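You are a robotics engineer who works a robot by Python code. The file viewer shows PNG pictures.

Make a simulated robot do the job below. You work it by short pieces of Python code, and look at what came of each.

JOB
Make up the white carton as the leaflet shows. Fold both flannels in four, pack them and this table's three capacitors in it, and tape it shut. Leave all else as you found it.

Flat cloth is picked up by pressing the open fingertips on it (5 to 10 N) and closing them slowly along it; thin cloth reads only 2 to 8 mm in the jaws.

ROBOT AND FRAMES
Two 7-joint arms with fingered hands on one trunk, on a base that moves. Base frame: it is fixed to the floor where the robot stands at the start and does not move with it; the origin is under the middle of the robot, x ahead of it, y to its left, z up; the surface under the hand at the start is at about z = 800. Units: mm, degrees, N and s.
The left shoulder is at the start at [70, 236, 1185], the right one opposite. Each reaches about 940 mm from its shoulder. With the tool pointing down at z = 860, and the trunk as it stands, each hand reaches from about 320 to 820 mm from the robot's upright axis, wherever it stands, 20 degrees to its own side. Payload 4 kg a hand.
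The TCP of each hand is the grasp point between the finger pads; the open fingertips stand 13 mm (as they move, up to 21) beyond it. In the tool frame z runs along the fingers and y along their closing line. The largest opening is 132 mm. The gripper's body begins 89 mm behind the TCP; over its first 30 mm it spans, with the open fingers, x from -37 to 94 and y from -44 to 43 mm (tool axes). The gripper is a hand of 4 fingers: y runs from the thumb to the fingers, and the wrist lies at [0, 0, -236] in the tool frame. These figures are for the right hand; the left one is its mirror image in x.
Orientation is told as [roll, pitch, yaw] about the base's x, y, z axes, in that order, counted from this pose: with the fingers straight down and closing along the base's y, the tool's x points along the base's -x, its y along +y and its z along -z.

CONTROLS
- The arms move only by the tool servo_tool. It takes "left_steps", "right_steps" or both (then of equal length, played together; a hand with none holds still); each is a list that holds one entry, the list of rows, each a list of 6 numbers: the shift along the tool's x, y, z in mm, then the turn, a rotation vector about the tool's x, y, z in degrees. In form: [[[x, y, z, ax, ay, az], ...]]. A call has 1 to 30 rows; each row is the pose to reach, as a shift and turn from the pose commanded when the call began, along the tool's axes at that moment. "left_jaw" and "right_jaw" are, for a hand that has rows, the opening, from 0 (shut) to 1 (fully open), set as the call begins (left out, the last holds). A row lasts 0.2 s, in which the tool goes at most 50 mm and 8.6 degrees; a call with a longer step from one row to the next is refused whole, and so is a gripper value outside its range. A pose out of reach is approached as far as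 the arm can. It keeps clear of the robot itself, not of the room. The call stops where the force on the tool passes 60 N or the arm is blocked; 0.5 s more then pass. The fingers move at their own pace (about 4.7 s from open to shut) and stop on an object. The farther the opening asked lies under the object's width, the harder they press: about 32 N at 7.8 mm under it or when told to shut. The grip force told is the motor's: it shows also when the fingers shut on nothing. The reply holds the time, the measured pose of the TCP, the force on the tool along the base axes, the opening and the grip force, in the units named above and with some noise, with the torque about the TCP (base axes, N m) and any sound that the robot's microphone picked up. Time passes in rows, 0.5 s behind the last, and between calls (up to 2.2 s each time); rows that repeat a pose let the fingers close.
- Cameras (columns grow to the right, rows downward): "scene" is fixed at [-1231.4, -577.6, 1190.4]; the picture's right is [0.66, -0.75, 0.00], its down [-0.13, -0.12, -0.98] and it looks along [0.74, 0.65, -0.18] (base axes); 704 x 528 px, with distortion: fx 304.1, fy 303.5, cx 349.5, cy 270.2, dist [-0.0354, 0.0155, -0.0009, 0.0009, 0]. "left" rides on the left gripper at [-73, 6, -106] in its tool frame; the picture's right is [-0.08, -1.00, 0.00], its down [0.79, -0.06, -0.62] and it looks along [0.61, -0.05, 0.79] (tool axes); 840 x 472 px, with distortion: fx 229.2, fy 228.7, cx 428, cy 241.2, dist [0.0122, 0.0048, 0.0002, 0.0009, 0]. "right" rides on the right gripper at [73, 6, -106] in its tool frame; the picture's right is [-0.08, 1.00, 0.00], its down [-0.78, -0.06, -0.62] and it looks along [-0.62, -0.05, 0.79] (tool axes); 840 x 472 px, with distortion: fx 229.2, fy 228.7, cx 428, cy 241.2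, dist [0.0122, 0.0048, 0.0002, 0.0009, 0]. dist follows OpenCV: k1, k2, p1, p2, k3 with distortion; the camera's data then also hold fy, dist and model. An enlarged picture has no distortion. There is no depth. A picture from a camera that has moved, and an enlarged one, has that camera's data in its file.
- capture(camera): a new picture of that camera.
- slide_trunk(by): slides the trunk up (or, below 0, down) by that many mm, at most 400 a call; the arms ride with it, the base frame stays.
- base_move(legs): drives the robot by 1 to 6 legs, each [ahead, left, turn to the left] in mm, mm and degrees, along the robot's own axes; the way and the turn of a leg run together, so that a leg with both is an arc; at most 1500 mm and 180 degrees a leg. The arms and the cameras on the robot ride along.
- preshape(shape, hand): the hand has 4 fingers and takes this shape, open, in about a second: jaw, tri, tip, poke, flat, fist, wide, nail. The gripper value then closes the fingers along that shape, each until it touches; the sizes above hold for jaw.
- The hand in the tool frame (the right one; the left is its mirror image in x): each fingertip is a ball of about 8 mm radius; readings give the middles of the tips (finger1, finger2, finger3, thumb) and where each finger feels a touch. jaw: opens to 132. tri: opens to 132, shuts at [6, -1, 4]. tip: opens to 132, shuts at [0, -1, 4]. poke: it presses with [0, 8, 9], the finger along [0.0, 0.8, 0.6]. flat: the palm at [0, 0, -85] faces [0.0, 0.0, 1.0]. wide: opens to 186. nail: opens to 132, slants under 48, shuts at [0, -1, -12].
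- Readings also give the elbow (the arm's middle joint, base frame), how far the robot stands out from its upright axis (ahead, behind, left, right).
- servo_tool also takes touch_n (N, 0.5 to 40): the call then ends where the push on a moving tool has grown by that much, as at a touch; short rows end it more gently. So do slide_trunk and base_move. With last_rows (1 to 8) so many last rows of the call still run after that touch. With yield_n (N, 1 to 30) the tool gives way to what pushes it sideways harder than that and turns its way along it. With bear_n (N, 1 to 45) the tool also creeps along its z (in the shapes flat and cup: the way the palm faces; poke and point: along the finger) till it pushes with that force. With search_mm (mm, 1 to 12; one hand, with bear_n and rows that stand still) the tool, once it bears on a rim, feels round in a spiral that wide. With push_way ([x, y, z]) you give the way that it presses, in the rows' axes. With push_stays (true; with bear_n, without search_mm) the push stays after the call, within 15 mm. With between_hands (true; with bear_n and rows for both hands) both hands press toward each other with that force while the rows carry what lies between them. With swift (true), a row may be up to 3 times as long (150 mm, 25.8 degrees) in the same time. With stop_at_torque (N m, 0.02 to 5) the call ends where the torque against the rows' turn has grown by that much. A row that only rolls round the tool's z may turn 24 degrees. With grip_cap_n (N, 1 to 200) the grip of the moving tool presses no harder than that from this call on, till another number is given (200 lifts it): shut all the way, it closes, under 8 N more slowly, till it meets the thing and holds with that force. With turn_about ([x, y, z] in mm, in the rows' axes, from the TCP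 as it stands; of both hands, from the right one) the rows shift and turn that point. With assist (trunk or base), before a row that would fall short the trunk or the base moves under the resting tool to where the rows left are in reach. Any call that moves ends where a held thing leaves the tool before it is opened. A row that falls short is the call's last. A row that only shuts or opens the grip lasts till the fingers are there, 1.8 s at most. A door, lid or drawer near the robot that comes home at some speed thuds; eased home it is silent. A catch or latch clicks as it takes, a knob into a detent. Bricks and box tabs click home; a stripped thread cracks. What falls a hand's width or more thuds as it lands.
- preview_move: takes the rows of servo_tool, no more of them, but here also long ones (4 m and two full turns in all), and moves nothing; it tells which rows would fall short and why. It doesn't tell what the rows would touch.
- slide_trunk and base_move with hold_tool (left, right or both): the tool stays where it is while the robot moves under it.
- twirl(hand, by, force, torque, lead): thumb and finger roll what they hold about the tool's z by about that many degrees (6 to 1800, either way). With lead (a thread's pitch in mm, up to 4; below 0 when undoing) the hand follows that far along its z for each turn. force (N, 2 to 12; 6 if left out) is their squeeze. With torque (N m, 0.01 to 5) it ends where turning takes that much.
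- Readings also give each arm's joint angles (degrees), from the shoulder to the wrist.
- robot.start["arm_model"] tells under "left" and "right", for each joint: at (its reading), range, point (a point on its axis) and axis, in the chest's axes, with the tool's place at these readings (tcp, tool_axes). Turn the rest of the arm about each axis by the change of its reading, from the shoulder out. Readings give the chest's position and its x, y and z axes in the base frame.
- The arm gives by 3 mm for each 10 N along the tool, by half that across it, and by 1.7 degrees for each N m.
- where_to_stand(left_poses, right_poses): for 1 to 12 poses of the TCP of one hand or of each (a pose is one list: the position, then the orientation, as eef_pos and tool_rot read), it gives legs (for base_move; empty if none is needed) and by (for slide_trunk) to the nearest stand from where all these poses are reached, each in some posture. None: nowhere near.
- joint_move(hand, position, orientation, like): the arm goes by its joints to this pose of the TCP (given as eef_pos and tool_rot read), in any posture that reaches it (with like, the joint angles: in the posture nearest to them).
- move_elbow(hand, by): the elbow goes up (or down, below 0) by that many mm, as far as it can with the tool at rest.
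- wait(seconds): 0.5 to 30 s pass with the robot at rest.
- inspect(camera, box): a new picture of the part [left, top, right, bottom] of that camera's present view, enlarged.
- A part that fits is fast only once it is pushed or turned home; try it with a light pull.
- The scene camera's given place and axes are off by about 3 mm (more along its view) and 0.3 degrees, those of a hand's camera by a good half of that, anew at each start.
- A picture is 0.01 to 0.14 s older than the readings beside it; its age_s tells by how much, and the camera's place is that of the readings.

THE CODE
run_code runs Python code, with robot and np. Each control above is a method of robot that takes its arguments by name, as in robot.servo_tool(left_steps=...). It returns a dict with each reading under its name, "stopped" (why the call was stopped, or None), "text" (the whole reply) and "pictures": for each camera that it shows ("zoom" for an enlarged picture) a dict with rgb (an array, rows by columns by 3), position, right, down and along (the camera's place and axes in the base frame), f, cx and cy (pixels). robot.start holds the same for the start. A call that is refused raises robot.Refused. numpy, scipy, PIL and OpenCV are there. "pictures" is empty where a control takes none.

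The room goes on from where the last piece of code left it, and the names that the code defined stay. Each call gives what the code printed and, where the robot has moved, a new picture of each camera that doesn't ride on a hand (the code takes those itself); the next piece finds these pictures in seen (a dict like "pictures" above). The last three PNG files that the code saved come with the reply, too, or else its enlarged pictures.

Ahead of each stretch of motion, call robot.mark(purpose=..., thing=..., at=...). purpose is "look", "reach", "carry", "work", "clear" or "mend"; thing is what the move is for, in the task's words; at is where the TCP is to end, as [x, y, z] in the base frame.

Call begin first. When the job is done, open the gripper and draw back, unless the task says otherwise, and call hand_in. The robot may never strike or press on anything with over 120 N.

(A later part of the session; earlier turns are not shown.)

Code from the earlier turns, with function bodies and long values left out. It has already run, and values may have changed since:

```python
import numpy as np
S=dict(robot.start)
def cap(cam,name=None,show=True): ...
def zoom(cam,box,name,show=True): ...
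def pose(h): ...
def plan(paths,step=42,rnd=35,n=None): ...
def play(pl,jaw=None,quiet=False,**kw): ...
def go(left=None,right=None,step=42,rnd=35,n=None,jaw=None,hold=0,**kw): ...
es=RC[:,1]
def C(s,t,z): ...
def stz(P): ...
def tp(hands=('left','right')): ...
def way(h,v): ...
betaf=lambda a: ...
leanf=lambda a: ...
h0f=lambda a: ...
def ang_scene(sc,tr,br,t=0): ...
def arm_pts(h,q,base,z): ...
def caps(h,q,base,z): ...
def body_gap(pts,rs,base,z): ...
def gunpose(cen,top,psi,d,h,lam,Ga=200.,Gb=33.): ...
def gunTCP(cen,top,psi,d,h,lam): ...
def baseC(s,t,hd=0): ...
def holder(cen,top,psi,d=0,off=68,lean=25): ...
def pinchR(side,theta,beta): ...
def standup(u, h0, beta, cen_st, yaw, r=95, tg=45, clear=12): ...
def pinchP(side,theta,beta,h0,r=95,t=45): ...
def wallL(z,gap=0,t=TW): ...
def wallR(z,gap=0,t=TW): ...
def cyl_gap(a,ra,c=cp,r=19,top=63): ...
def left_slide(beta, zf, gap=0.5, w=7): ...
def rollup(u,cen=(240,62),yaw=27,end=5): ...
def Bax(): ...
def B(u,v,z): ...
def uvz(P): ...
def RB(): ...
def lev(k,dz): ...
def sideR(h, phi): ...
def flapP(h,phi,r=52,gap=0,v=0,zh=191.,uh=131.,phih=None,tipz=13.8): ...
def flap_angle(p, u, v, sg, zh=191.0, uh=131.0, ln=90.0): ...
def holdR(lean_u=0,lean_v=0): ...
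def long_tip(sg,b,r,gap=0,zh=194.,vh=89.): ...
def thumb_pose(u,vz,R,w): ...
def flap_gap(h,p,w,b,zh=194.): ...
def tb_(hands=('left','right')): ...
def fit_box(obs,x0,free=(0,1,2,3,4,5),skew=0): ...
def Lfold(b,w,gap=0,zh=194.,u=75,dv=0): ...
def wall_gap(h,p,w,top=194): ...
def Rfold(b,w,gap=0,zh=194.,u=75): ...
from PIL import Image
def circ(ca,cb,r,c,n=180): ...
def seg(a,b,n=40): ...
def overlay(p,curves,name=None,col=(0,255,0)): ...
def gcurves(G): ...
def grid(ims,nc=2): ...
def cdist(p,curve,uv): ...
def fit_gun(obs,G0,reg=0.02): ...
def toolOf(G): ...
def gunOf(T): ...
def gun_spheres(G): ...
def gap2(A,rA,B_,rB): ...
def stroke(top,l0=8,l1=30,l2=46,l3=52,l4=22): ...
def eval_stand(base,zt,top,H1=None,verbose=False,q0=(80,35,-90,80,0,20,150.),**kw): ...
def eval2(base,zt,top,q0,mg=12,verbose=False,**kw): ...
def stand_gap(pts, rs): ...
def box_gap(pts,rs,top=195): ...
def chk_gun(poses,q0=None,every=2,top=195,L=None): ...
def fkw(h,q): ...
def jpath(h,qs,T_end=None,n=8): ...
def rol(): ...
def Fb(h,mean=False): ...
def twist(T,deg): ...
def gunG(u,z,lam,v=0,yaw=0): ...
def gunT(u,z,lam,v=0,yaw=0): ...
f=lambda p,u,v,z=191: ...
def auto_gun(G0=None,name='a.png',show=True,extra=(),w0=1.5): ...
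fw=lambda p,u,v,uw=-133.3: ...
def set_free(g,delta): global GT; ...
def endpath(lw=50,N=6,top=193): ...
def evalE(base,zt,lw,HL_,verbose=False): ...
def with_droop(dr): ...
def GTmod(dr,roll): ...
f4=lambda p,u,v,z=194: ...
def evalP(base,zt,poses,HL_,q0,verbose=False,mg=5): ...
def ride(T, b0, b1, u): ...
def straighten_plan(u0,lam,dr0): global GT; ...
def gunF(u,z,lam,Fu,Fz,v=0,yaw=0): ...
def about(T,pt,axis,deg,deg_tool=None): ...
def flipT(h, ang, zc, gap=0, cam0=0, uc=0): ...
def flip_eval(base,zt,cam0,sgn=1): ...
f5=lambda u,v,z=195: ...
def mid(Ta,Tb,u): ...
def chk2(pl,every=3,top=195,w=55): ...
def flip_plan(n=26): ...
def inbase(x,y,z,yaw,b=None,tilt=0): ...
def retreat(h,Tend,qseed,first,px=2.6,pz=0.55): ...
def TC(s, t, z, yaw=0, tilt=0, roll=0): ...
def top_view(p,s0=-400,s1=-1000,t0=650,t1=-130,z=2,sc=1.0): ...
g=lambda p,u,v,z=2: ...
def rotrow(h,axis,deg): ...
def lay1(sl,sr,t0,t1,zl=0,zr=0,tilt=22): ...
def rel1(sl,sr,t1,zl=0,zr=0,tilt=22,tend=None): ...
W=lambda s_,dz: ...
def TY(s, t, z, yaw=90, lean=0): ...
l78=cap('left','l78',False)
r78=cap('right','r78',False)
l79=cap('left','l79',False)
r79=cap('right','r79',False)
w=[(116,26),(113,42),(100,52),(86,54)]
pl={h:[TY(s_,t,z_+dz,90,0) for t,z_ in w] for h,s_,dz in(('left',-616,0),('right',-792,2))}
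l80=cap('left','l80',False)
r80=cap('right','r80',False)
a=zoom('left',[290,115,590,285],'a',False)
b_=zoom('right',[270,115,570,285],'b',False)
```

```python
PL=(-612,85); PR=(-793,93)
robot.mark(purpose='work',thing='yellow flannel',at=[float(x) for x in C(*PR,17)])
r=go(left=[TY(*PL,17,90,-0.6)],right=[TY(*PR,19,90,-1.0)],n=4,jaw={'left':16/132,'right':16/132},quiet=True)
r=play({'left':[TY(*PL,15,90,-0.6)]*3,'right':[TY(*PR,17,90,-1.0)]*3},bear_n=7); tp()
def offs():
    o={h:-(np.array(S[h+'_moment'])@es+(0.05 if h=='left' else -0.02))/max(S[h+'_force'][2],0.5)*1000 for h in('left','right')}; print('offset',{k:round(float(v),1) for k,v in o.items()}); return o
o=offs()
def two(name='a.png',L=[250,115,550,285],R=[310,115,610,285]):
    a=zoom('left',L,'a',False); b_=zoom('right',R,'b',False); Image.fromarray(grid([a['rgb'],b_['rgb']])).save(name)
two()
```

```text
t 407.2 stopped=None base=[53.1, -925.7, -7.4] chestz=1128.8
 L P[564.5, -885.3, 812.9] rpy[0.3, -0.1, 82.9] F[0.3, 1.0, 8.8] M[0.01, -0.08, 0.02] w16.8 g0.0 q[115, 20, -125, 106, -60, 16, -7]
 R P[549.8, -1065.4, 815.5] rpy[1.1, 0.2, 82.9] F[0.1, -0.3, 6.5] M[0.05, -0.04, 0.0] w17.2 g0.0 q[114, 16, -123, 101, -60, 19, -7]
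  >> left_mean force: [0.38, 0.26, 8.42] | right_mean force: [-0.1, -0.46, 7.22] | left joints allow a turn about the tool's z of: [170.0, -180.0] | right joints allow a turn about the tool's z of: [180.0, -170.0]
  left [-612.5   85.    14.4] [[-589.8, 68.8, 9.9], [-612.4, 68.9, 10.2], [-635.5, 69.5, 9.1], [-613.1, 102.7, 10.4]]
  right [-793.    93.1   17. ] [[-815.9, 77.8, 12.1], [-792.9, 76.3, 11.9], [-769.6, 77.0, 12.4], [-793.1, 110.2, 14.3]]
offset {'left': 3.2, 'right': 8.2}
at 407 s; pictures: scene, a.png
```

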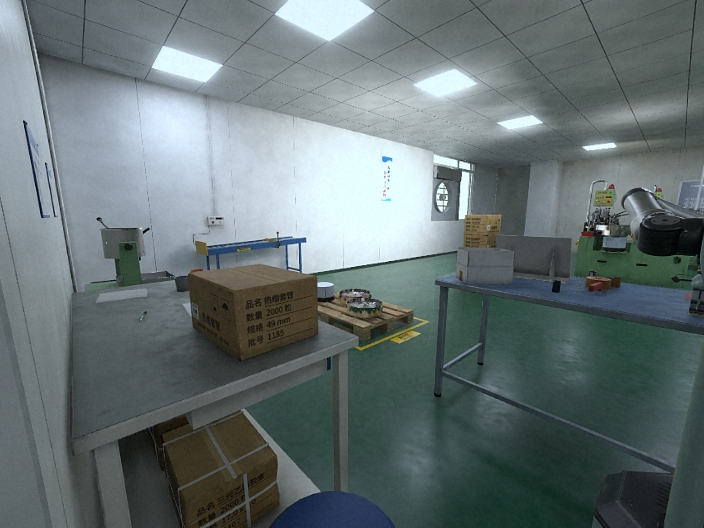

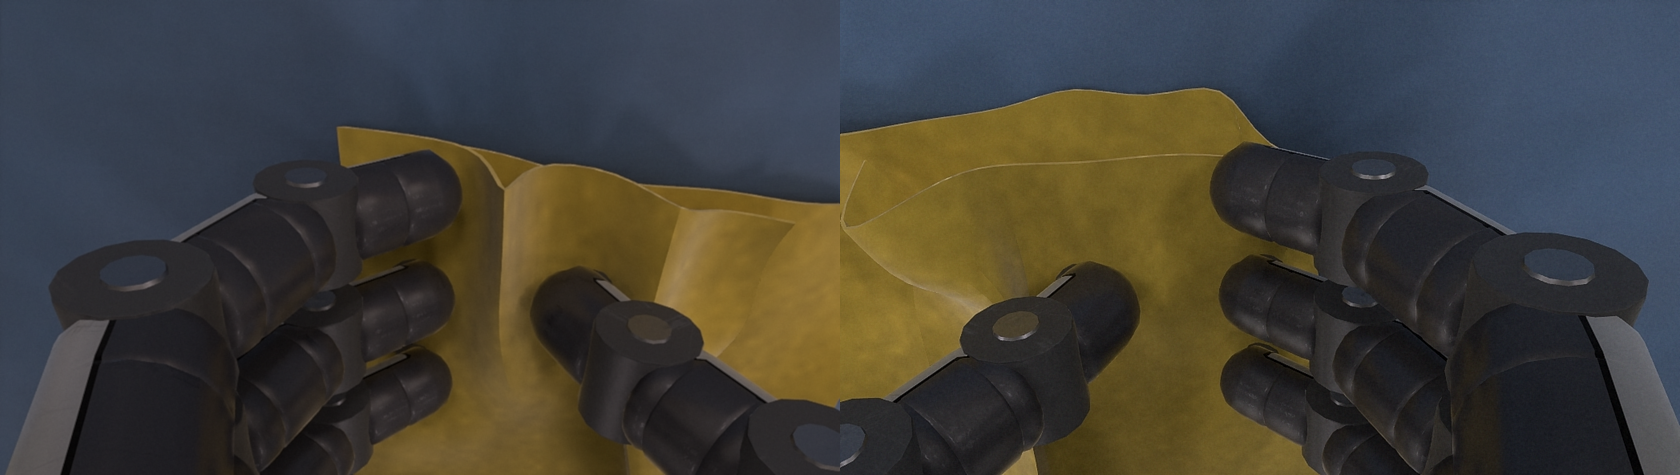

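```python
pl={}
for h,(l0,l1) in {'left':(-0.4,-0.6),'right':(-0.9,-0.7)}.items():
    s_,t_,z_=stz(pose(h)[0]); pl[h]=[TY(s_,t_+26*k/10,z_-0.8,90,l0+(l1-l0)*k/10) for k in range(1,11)]
robot.mark(purpose='work',thing='yellow flannel',at=[float(x) for x in pl['right'][-1][0]])
r=play(pl,jaw={'left':68/132,'right':68/132},bear_n=6,grip_cap_n=20); tp(); o=offs()
l81=cap('left','l81',False); r81=cap('right','r81',False); two(L=[280,115,580,285],R=[280,115,580,285])
Image.fromarray(grid([top_view(l81,-500,-900,240,-20,2,1.6),top_view(r81,-500,-900,240,-20,2,1.6)])).save('b.png')
```

```text
t 409.8 stopped=None base=[53.0, -925.7, -7.4] chestz=1128.8
 L P[589.3, -888.5, 812.9] rpy[0.5, 0.4, 82.5] F[-1.4, 0.5, 7.9] M[-0.1, -0.35, 0.01] w63.6 g0.0 q[114, 19, -125, 100, -59, 18, -11]
 R P[575.6, -1069.0, 815.1] rpy[0.4, -0.2, 82.5] F[-1.2, -0.1, 6.0] M[-0.01, -0.27, 0.0] w63.2 g0.1 q[113, 15, -124, 96, -60, 20, -10]
  >> left joints allow a turn about the tool's z of: [170.0, -190.0] | right joints allow a turn about the tool's z of: [190.0, -170.0]
  left [-612.5  110.    14.4] [[-589.5, 69.3, 9.5], [-611.8, 68.0, 9.3], [-635.7, 67.7, 9.0], [-612.4, 148.6, 10.7]]
  right [-793.3  119.2   16.6] [[-816.5, 76.6, 11.3], [-792.7, 77.1, 12.5], [-770.0, 77.4, 11.9], [-792.7, 159.2, 12.1]]
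offset {'left': 39.2, 'right': 48.2}
at 410 s; pictures: scene, a.png, b.png
```

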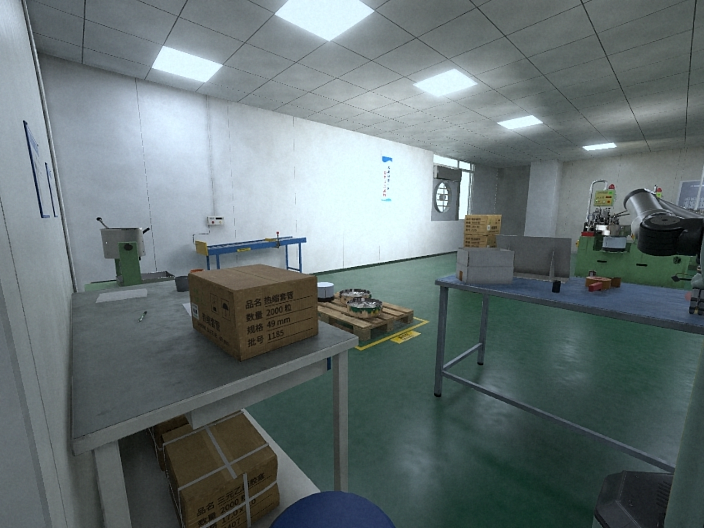

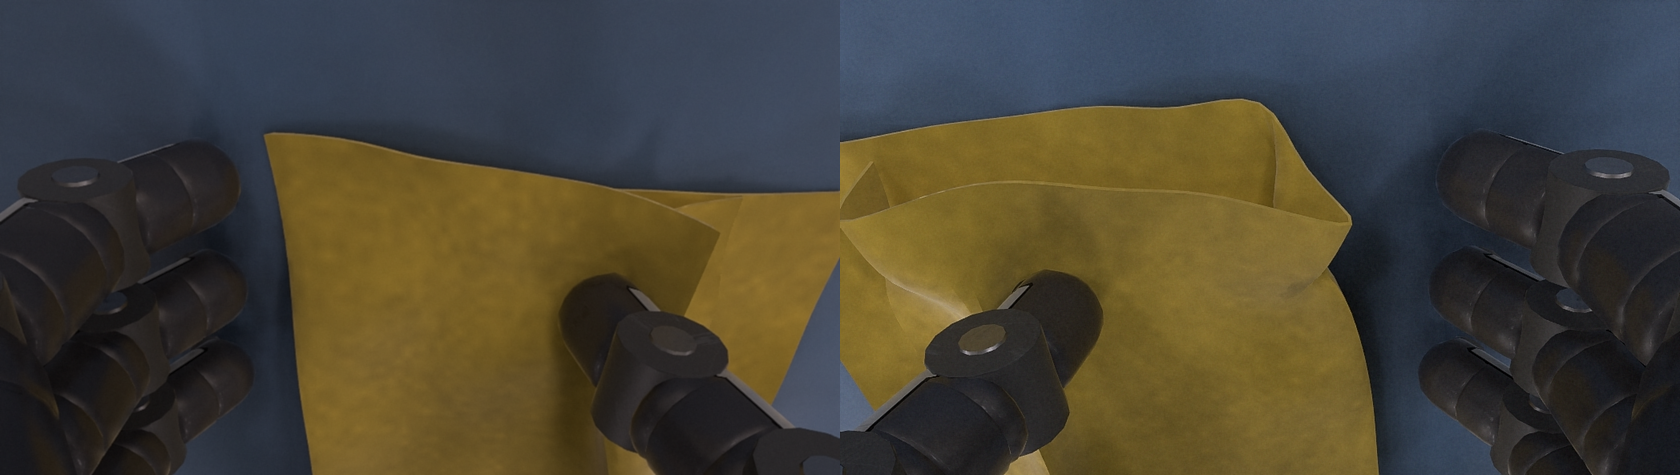

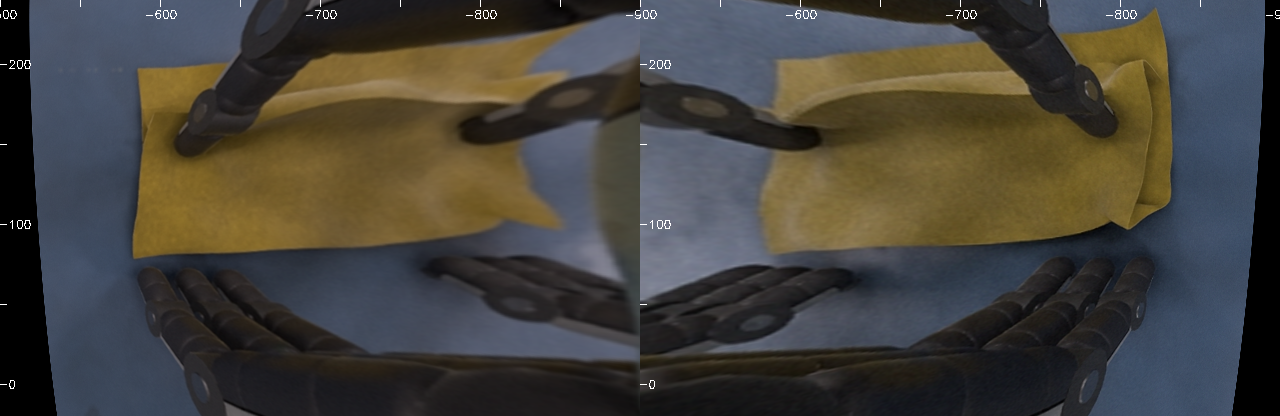

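```python
pl={}
for h,(s1,t1,dz) in {'left':(-622,158,0),'right':(-780,172,2)}.items():
    s_,t_,z_=stz(pose(h)[0]); a=[(0,22),(0,36),(0.08,48),(0.25,54),(0.45,55),(0.65,55),(0.82,54),(0.95,53),(1,52)]
    pl[h]=[TY(s_+(s1-s_)*u,t_+(t1-t_)*u,z+dz,90,0) for u,z in a]
robot.mark(purpose='mend',thing='yellow flannel',at=[float(x) for x in pl['right'][-1][0]])
r=play({h:v[:1] for h,v in pl.items()},quiet=True)
r=play({h:v[1:] for h,v in pl.items()},jaw={'left':16/132,'right':16/132}); tp()
l82=cap('left','l82',False); r82=cap('right','r82',False); two(L=[280,115,580,285],R=[280,115,580,285])
Image.fromarray(grid([top_view(l82,-500,-900,280,20,2,1.6),top_view(r82,-500,-900,280,20,2,1.6)])).save('b.png')
Image.fromarray(grid([l82['rgb'],r82['rgb']])).save('c.png')
```

```text
t 412.9 stopped=None base=[53.1, -925.7, -7.4] chestz=1128.7
 L P[636.6, -903.7, 847.2] rpy[0.6, -0.1, 82.8] F[0.0, 0.1, -0.2] M[-0.03, 0.0, 0.01] w14.8 g0.1 q[116, 14, -125, 88, -62, 26, -17]
 R P[629.3, -1062.1, 849.1] rpy[0.6, -0.2, 82.5] F[-0.3, -0.2, 0.2] M[0.03, -0.04, -0.01] w17.6 g0.0 q[114, 9, -124, 82, -63, 28, -17]
  >> left joints allow a turn about the tool's z of: [160.0, -200.0] | right joints allow a turn about the tool's z of: [200.0, -170.0]
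  left [-621.6  158.8   48.7] [[-598.8, 143.1, 42.4], [-622.0, 142.1, 44.7], [-645.2, 142.2, 43.1], [-621.6, 176.5, 44.7]]
  right [-779.7  171.6   50.6] [[-802.5, 154.9, 45.6], [-779.5, 153.5, 45.8], [-756.2, 155.9, 45.0], [-779.7, 189.0, 47.6]]
at 413 s; pictures: scene, a.png, b.png, c.png
```

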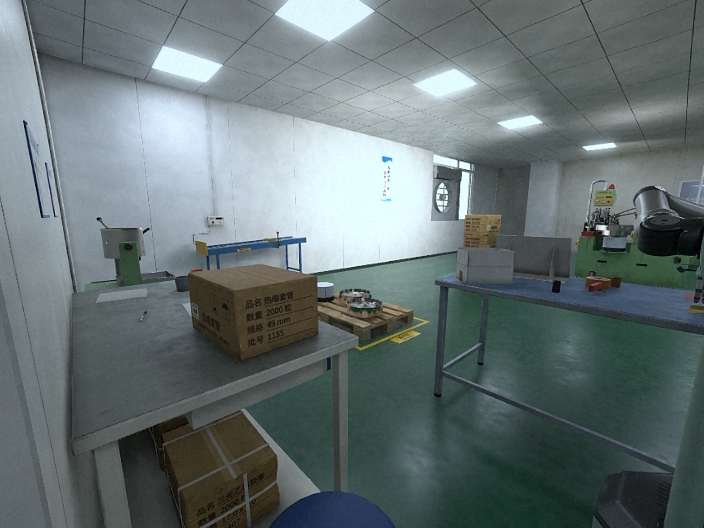

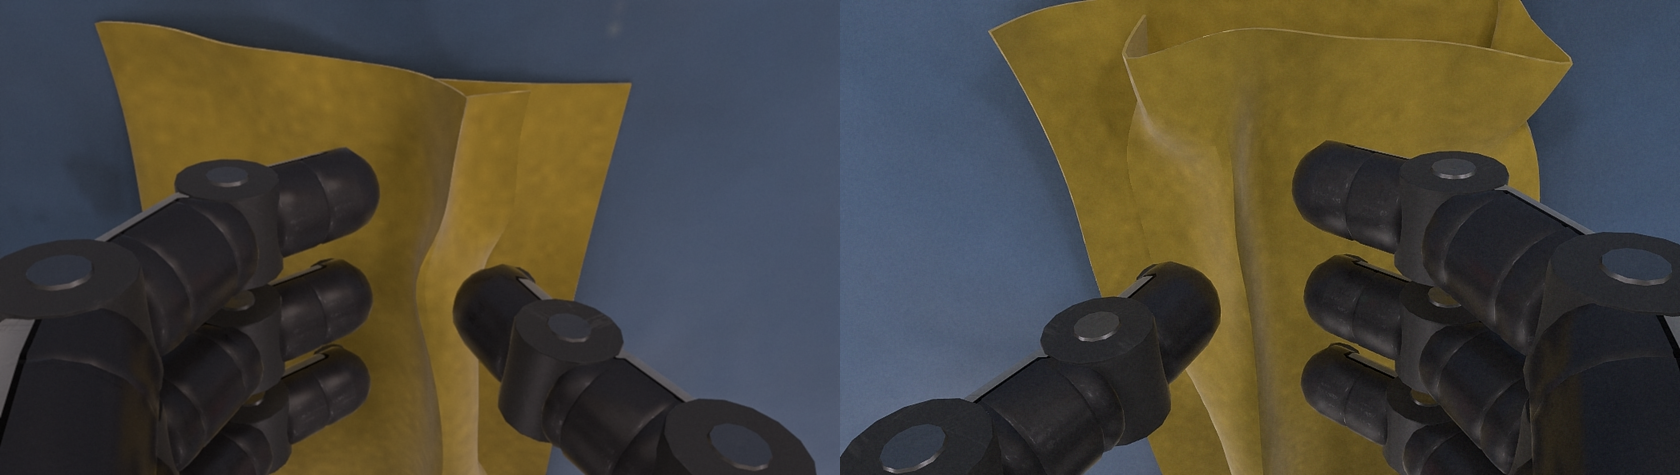

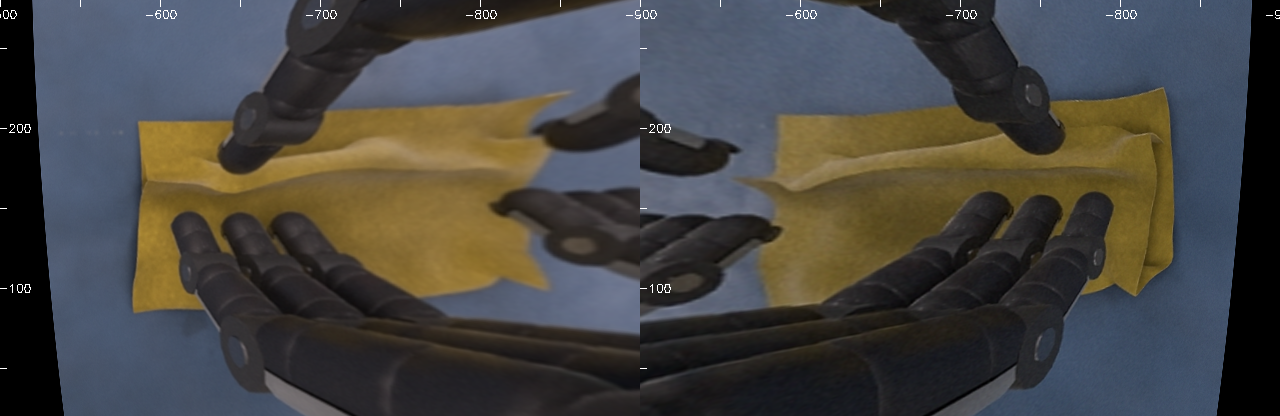

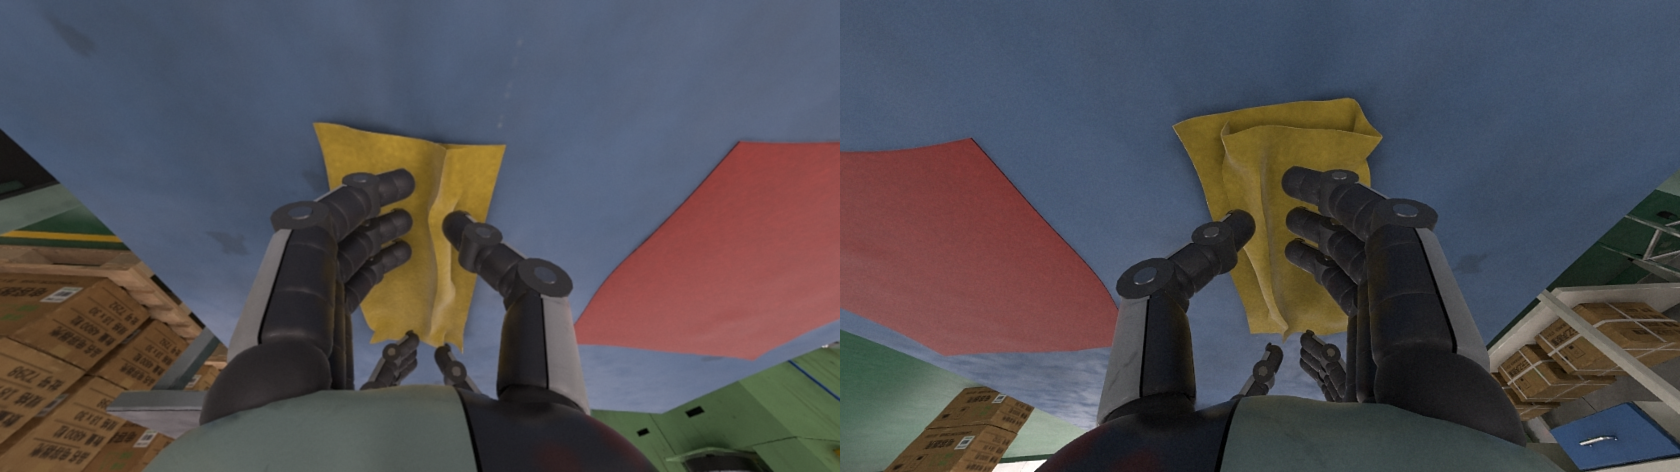

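```python
PL=(-614,154.5); PR=(-784,172)
robot.mark(purpose='mend',thing='yellow flannel',at=[float(x) for x in C(*PR,17)])
r=go(left=[TY(*PL,16.5,93,0.0)],right=[TY(*PR,19,93,-0.3)],n=4,quiet=True)
r=play({'left':[TY(*PL,14.5,93,0.0)]*3,'right':[TY(*PR,17,93,-0.3)]*3},bear_n=7); tp(); o=offs()
two(L=[280,115,580,285],R=[280,115,580,285])
```

```text
t 415.5 stopped=None base=[53.1, -925.7, -7.4] chestz=1128.8
 L P[634.5, -896.0, 813.5] rpy[0.4, -0.2, 85.7] F[0.1, 0.1, 8.8] M[0.04, -0.06, 0.02] w16.4 g0.0 q[112, 15, -126, 89, -61, 22, -15]
 R P[628.5, -1066.2, 814.8] rpy[0.7, -0.2, 85.6] F[-0.6, -0.2, 7.4] M[0.04, 0.0, -0.01] w12.8 g0.7 q[111, 9, -126, 81, -60, 26, -20]
  >> left_mean force: [0.29, 0.12, 8.62] | right_mean force: [-0.42, -0.53, 7.75] | left joints allow a turn about the tool's z of: [170.0, -190.0] | right joints allow a turn about the tool's z of: [200.0, -160.0]
  left [-614.3  155.8   15. ] [[-591.2, 138.1, 10.2], [-615.5, 139.1, 10.9], [-638.7, 140.4, 9.3], [-613.0, 172.3, 11.5]]
  right [-783.9  171.3   16.3] [[-807.6, 161.7, 12.9], [-784.3, 159.3, 12.1], [-762.0, 158.8, 12.8], [-782.6, 184.2, 14.1]]
offset {'left': 0.5, 'right': 2.0}
at 416 s; pictures: scene, a.png
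```

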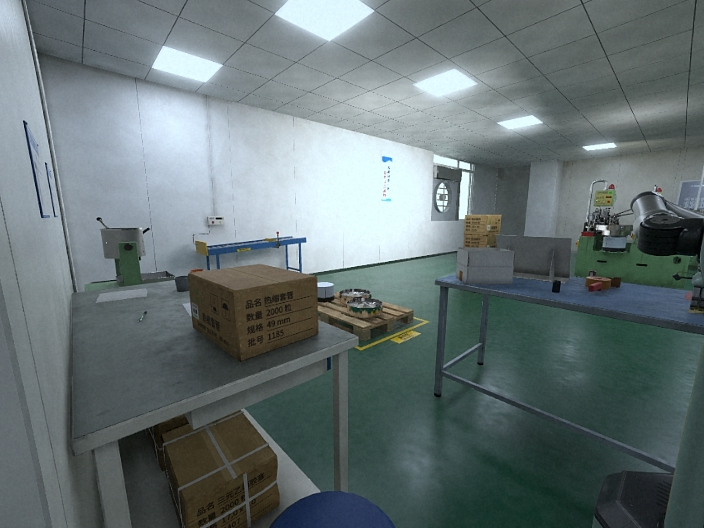

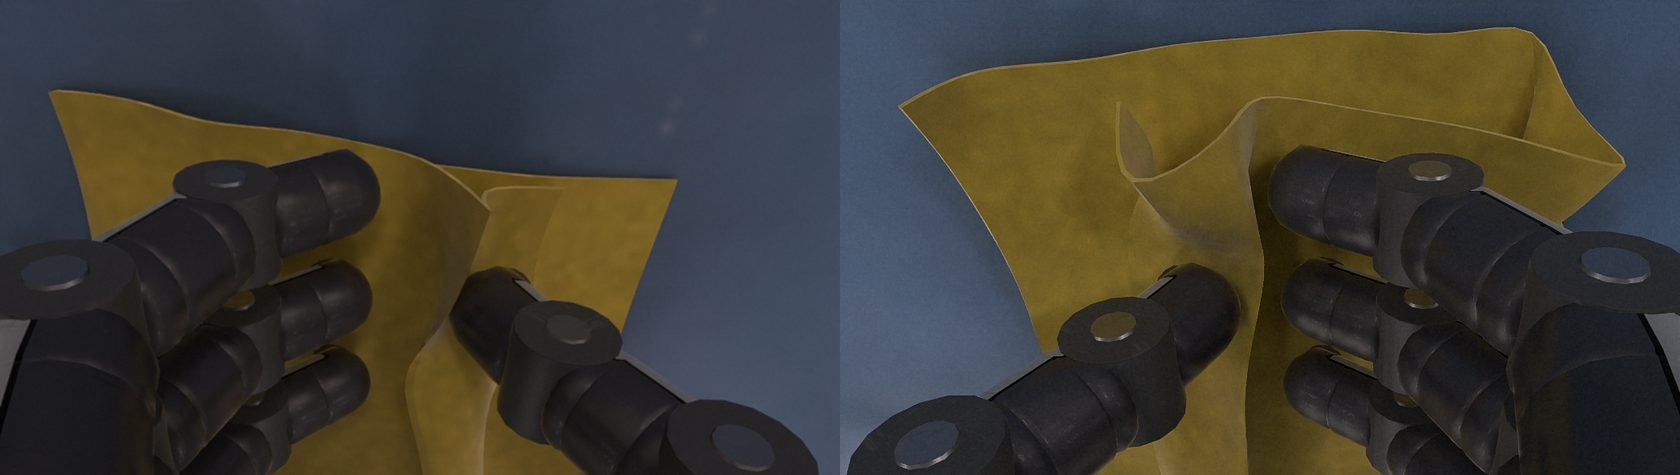

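```python
pl={}
for h,(l0,l1,dd) in {'left':(0.0,0.1,13),'right':(-0.2,0.0,12)}.items():
    s_,t_,z_=stz(pose(h)[0]); pl[h]=[TY(s_+0.05*dd*min(k,5)/5,t_+dd*min(k,5)/5,z_-0.8,93,l0+(l1-l0)*min(k,5)/5) for k in range(1,7)]
robot.mark(purpose='mend',thing='yellow flannel',at=[float(x) for x in pl['right'][-1][0]])
r=play(pl,jaw={'left':44/132,'right':46/132},bear_n=7); tp(); o=offs()
l83=cap('left','l83',False); r83=cap('right','r83',False); two(L=[250,115,550,285],R=[310,115,610,285])
Image.fromarray(grid([top_view(l83,-500,-900,280,20,2,1.6),top_view(r83,-500,-900,280,20,2,1.6)])).save('b.png')
```

```text
t 417.3 stopped=None base=[53.0, -925.7, -7.4] chestz=1128.6
 L P[646.0, -896.9, 811.7] rpy[0.4, -0.3, 85.7] F[-1.4, 0.0, 6.0] M[0.09, 0.06, 0.03] w27.6 g4.3 q[111, 14, -126, 86, -61, 23, -16]
 R P[640.3, -1067.3, 813.6] rpy[0.4, 0.1, 86.1] F[-0.7, -0.2, 4.1] M[0.02, 0.12, 0.0] w32.0 g6.6 q[110, 7, -127, 78, -60, 27, -22]
  >> left joints allow a turn about the tool's z of: [160.0, -200.0] | right joints allow a turn about the tool's z of: [200.0, -160.0]
  left [-613.7  167.3   13.2] [[-591.8, 143.9, 10.3], [-615.3, 148.3, 8.8], [-637.7, 151.9, 9.4], [-613.5, 183.5, 12.8]]
  right [-783.5  183.1   15.1] [[-808.5, 162.0, 11.9], [-784.4, 160.9, 12.2], [-761.7, 160.7, 12.3], [-782.6, 196.6, 17.2]]
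offset {'left': -20.1, 'right': -24.8}
at 418 s; pictures: scene, a.png, b.png
```

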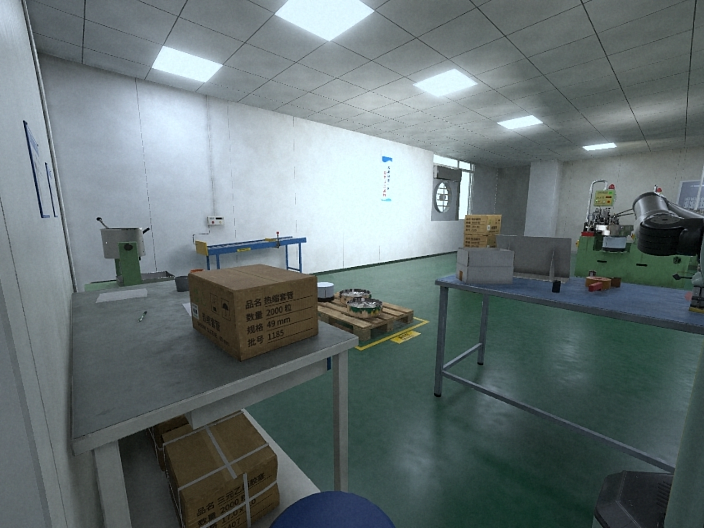

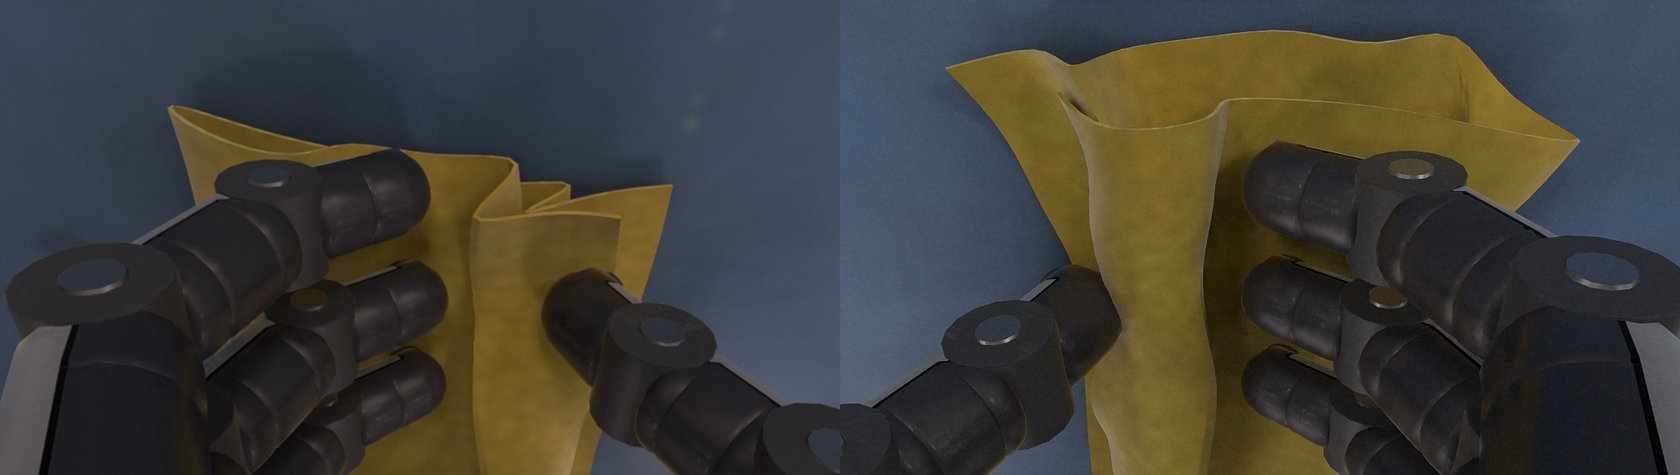

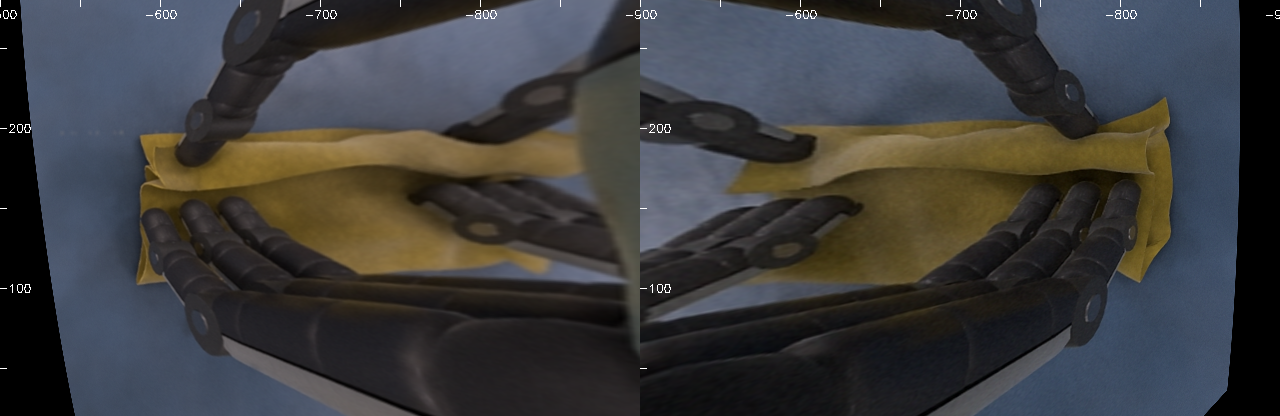

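```python
l84=cap('left','l84',False); r84=cap('right','r84',False); two(L=[250,115,550,285],R=[310,115,610,285])
Image.fromarray(grid([l84['rgb'],r84['rgb']])).save('c.png')
print(r['text'])
```

```text
t: 417.3
left_eef_pos: [646.0, -896.9, 811.7]
left_tool_rot: [0.4, -0.3, 85.7]
left_force: [-1.4, 0.0, 6.0]
left_moment: [0.09, 0.06, 0.03]
left_width: 27.6
left_gripper_force: 4.3
left_shape: jaw
left_fingertips: [[-23.1, 22.2, 3.2], [0.6, 19.0, 4.5], [23.2, 16.6, 3.8], [0.6, -16.2, 0.3]]
left_joint angles: [111.4, 14.3, -126.2, 85.9, -61.1, 22.9, -16.1]
left_elbow: [484.1, -682.0, 1236.8]
right_eef_pos: [640.3, -1067.3, 813.6]
right_tool_rot: [0.4, 0.1, 86.1]
right_force: [-0.7, -0.2, 4.1]
right_moment: [0.02, 0.12, 0.0]
right_width: 32.0
right_gripper_force: 6.6
right_shape: jaw
right_fingertips: [[23.8, 22.5, 3.4], [-0.4, 22.2, 3.1], [-23.0, 21.1, 2.9], [-0.1, -13.5, -2.2]]
right_joint angles: [110.5, 7.4, -126.8, 78.4, -60.3, 26.6, -22.2]
right_elbow: [418.9, -1230.0, 1233.0]
left joints allow a turn about the tool's z of: [160.0, -200.0]
right joints allow a turn about the tool's z of: [200.0, -160.0]
trunk travel left (down, up): [-608.0, 332.0]
robot x, y, heading: [53.0, -925.7, -7.4]
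stands out: [660.0, 290.0, 380.0, 330.0]
chest position: [57.0, -925.3, 1128.6]
chest axes: [[0.9916, -0.1296, -0.0034], [0.1296, 0.9916, -0.0001], [0.0034, -0.0003, 1.0]]
at 418 s; pictures: a.png, c.png
```

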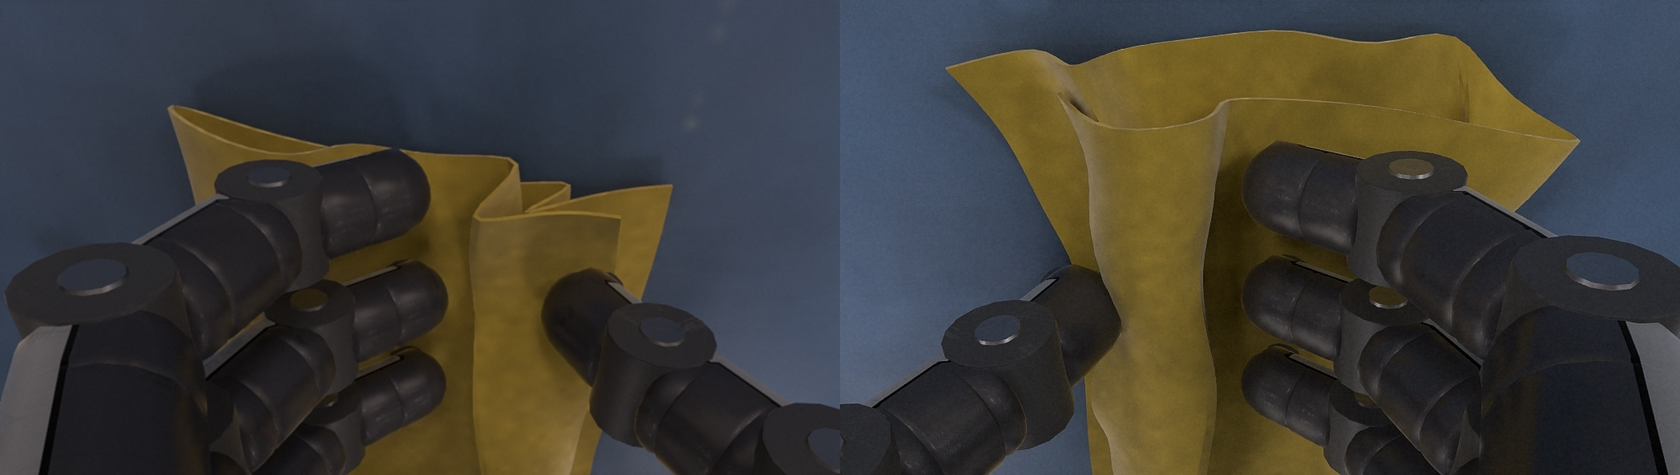

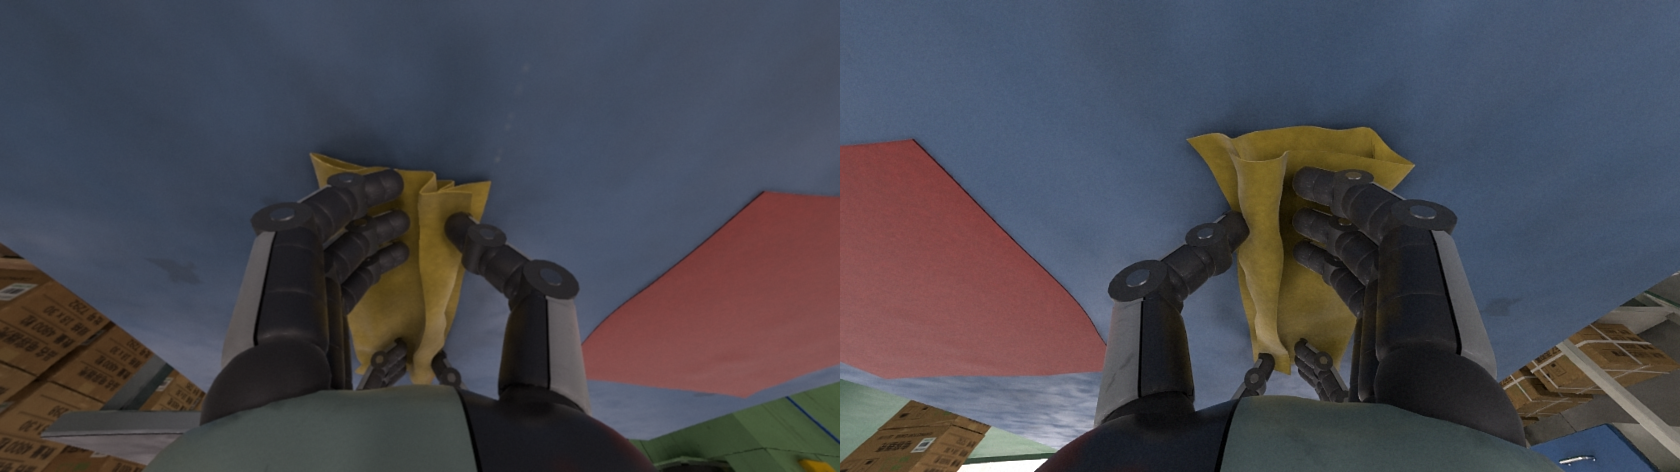

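```python
pl={}
for h,(s1,t1,dz) in {'left':(-622,150,0),'right':(-780,160,2)}.items():
    s_,t_,z_=stz(pose(h)[0]); a=[(0,20),(0,32),(0.1,44),(0.4,52),(0.8,54),(1,54)]
    pl[h]=[TY(s_+(s1-s_)*u,t_+(t1-t_)*u,z+dz,91,0) for u,z in a]
robot.mark(purpose='mend',thing='yellow flannel',at=[float(x) for x in pl['right'][-1][0]])
r=play(pl,jaw={'left':54/132,'right':54/132}); tp()
l85=cap('left','l85',False); r85=cap('right','r85',False); two(L=[280,105,580,275],R=[280,105,580,275])
Image.fromarray(grid([top_view(l85,-500,-900,280,20,2,1.6),top_view(r85,-500,-900,280,20,2,1.6)])).save('b.png')
Image.fromarray(grid([l85['rgb'],r85['rgb']])).save('c.png')
```

```text
t 419.7 stopped=None base=[53.1, -925.7, -7.4] chestz=1128.9
 L P[628.7, -902.4, 850.6] rpy[-0.1, 0.2, 84.0] F[-0.2, 0.1, 0.3] M[-0.02, -0.03, 0.01] w53.6 g0.0 q[116, 16, -123, 91, -64, 24, -15]
 R P[618.1, -1060.8, 852.6] rpy[-0.4, -0.2, 83.4] F[-0.1, -0.3, 0.3] M[0.03, 0.0, 0.0] w53.6 g0.0 q[115, 11, -122, 86, -64, 25, -16]
  >> left joints allow a turn about the tool's z of: [170.0, -190.0] | right joints allow a turn about the tool's z of: [190.0, -170.0]
  left [-621.3  150.8   52.1] [[-598.8, 114.8, 46.8], [-622.2, 115.7, 47.3], [-645.4, 116.2, 46.7], [-620.5, 187.3, 47.9]]
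  right [-779.8  160.3   54.1] [[-803.3, 125.5, 49.0], [-780.4, 126.2, 48.4], [-757.3, 124.9, 48.1], [-779.1, 195.9, 50.0]]
at 420 s; pictures: scene, a.png, b.png, c.png
```

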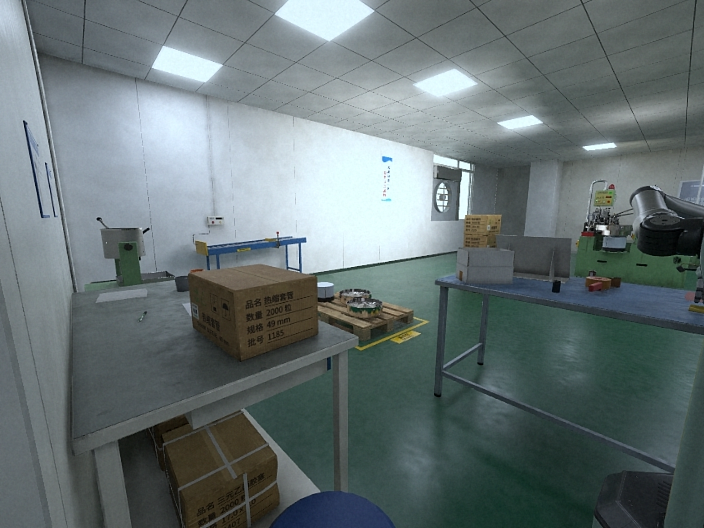

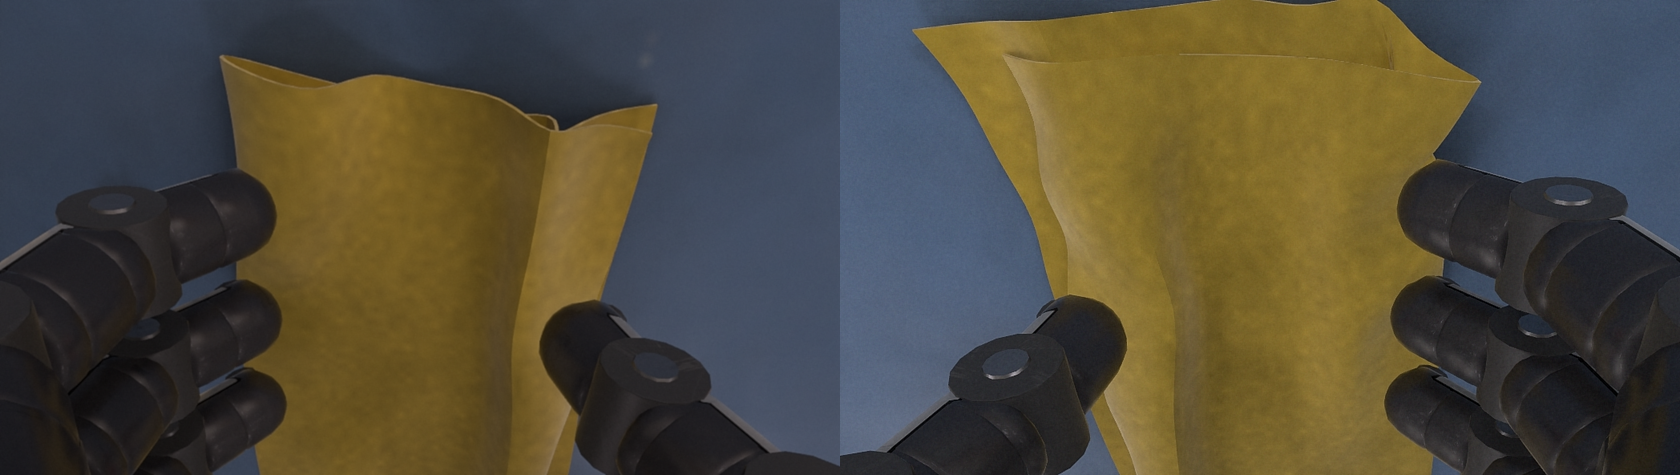

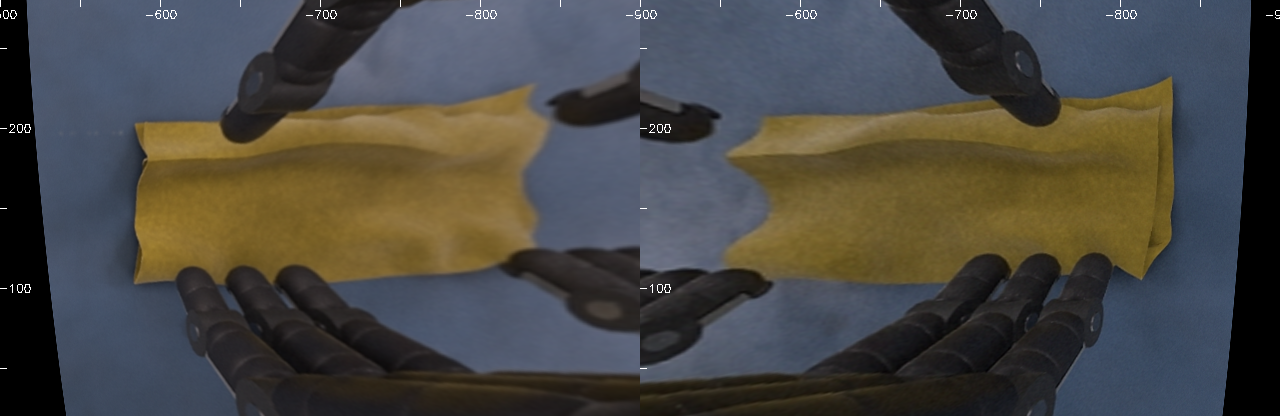

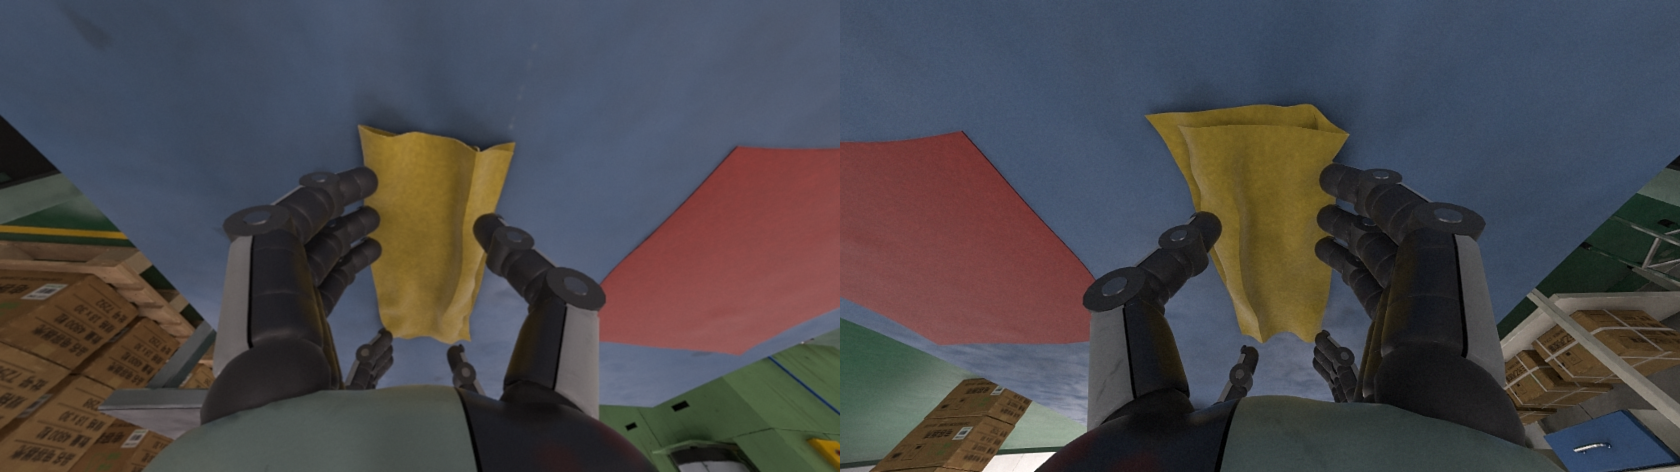

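```python
PL=(-620,155.5); PR=(-776,164)
robot.mark(purpose='mend',thing='yellow flannel',at=[float(x) for x in C(*PR,17)])
r=go(left=[TY(*PL,17.5,92,-0.4)],right=[TY(*PR,19.5,92,-0.5)],n=4,quiet=True)
r=play({'left':[TY(*PL,15.5,92,-0.4)]*3,'right':[TY(*PR,17.5,92,-0.5)]*3},bear_n=4); tp(); o=offs()
two(L=[280,115,580,285],R=[280,115,580,285])
```

```text
t 421.8 stopped=None base=[53.1, -925.7, -7.4] chestz=1128.9
 L P[634.2, -901.3, 813.3] rpy[0.2, 0.1, 84.8] F[-0.1, -0.9, 4.3] M[0.1, 0.08, 0.04] w54.0 g0.0 q[111, 15, -125, 89, -62, 21, -15]
 R P[622.9, -1057.5, 816.0] rpy[0.1, 0.2, 84.3] F[-0.6, -0.9, 6.7] M[-0.1, 0.22, 0.02] w53.6 g0.0 q[111, 9, -124, 83, -62, 24, -18]
  >> left_mean force: [-0.42, -0.74, 6.56] | right_mean force: [0.09, -0.39, 4.76] | left joints allow a turn about the tool's z of: [170.0, -190.0] | right joints allow a turn about the tool's z of: [200.0, -170.0]
  left [-619.5  156.1   14.8] [[-597.5, 119.8, 9.7], [-620.9, 121.0, 10.2], [-644.1, 121.9, 9.6], [-618.4, 192.2, 11.0]]
  right [-775.9  164.6   17.5] [[-800.0, 130.2, 12.8], [-777.1, 130.5, 12.1], [-754.0, 128.8, 11.7], [-775.0, 201.7, 12.8]]
offset {'left': -33.0, 'right': -27.7}
at 422 s; pictures: scene, a.png
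```

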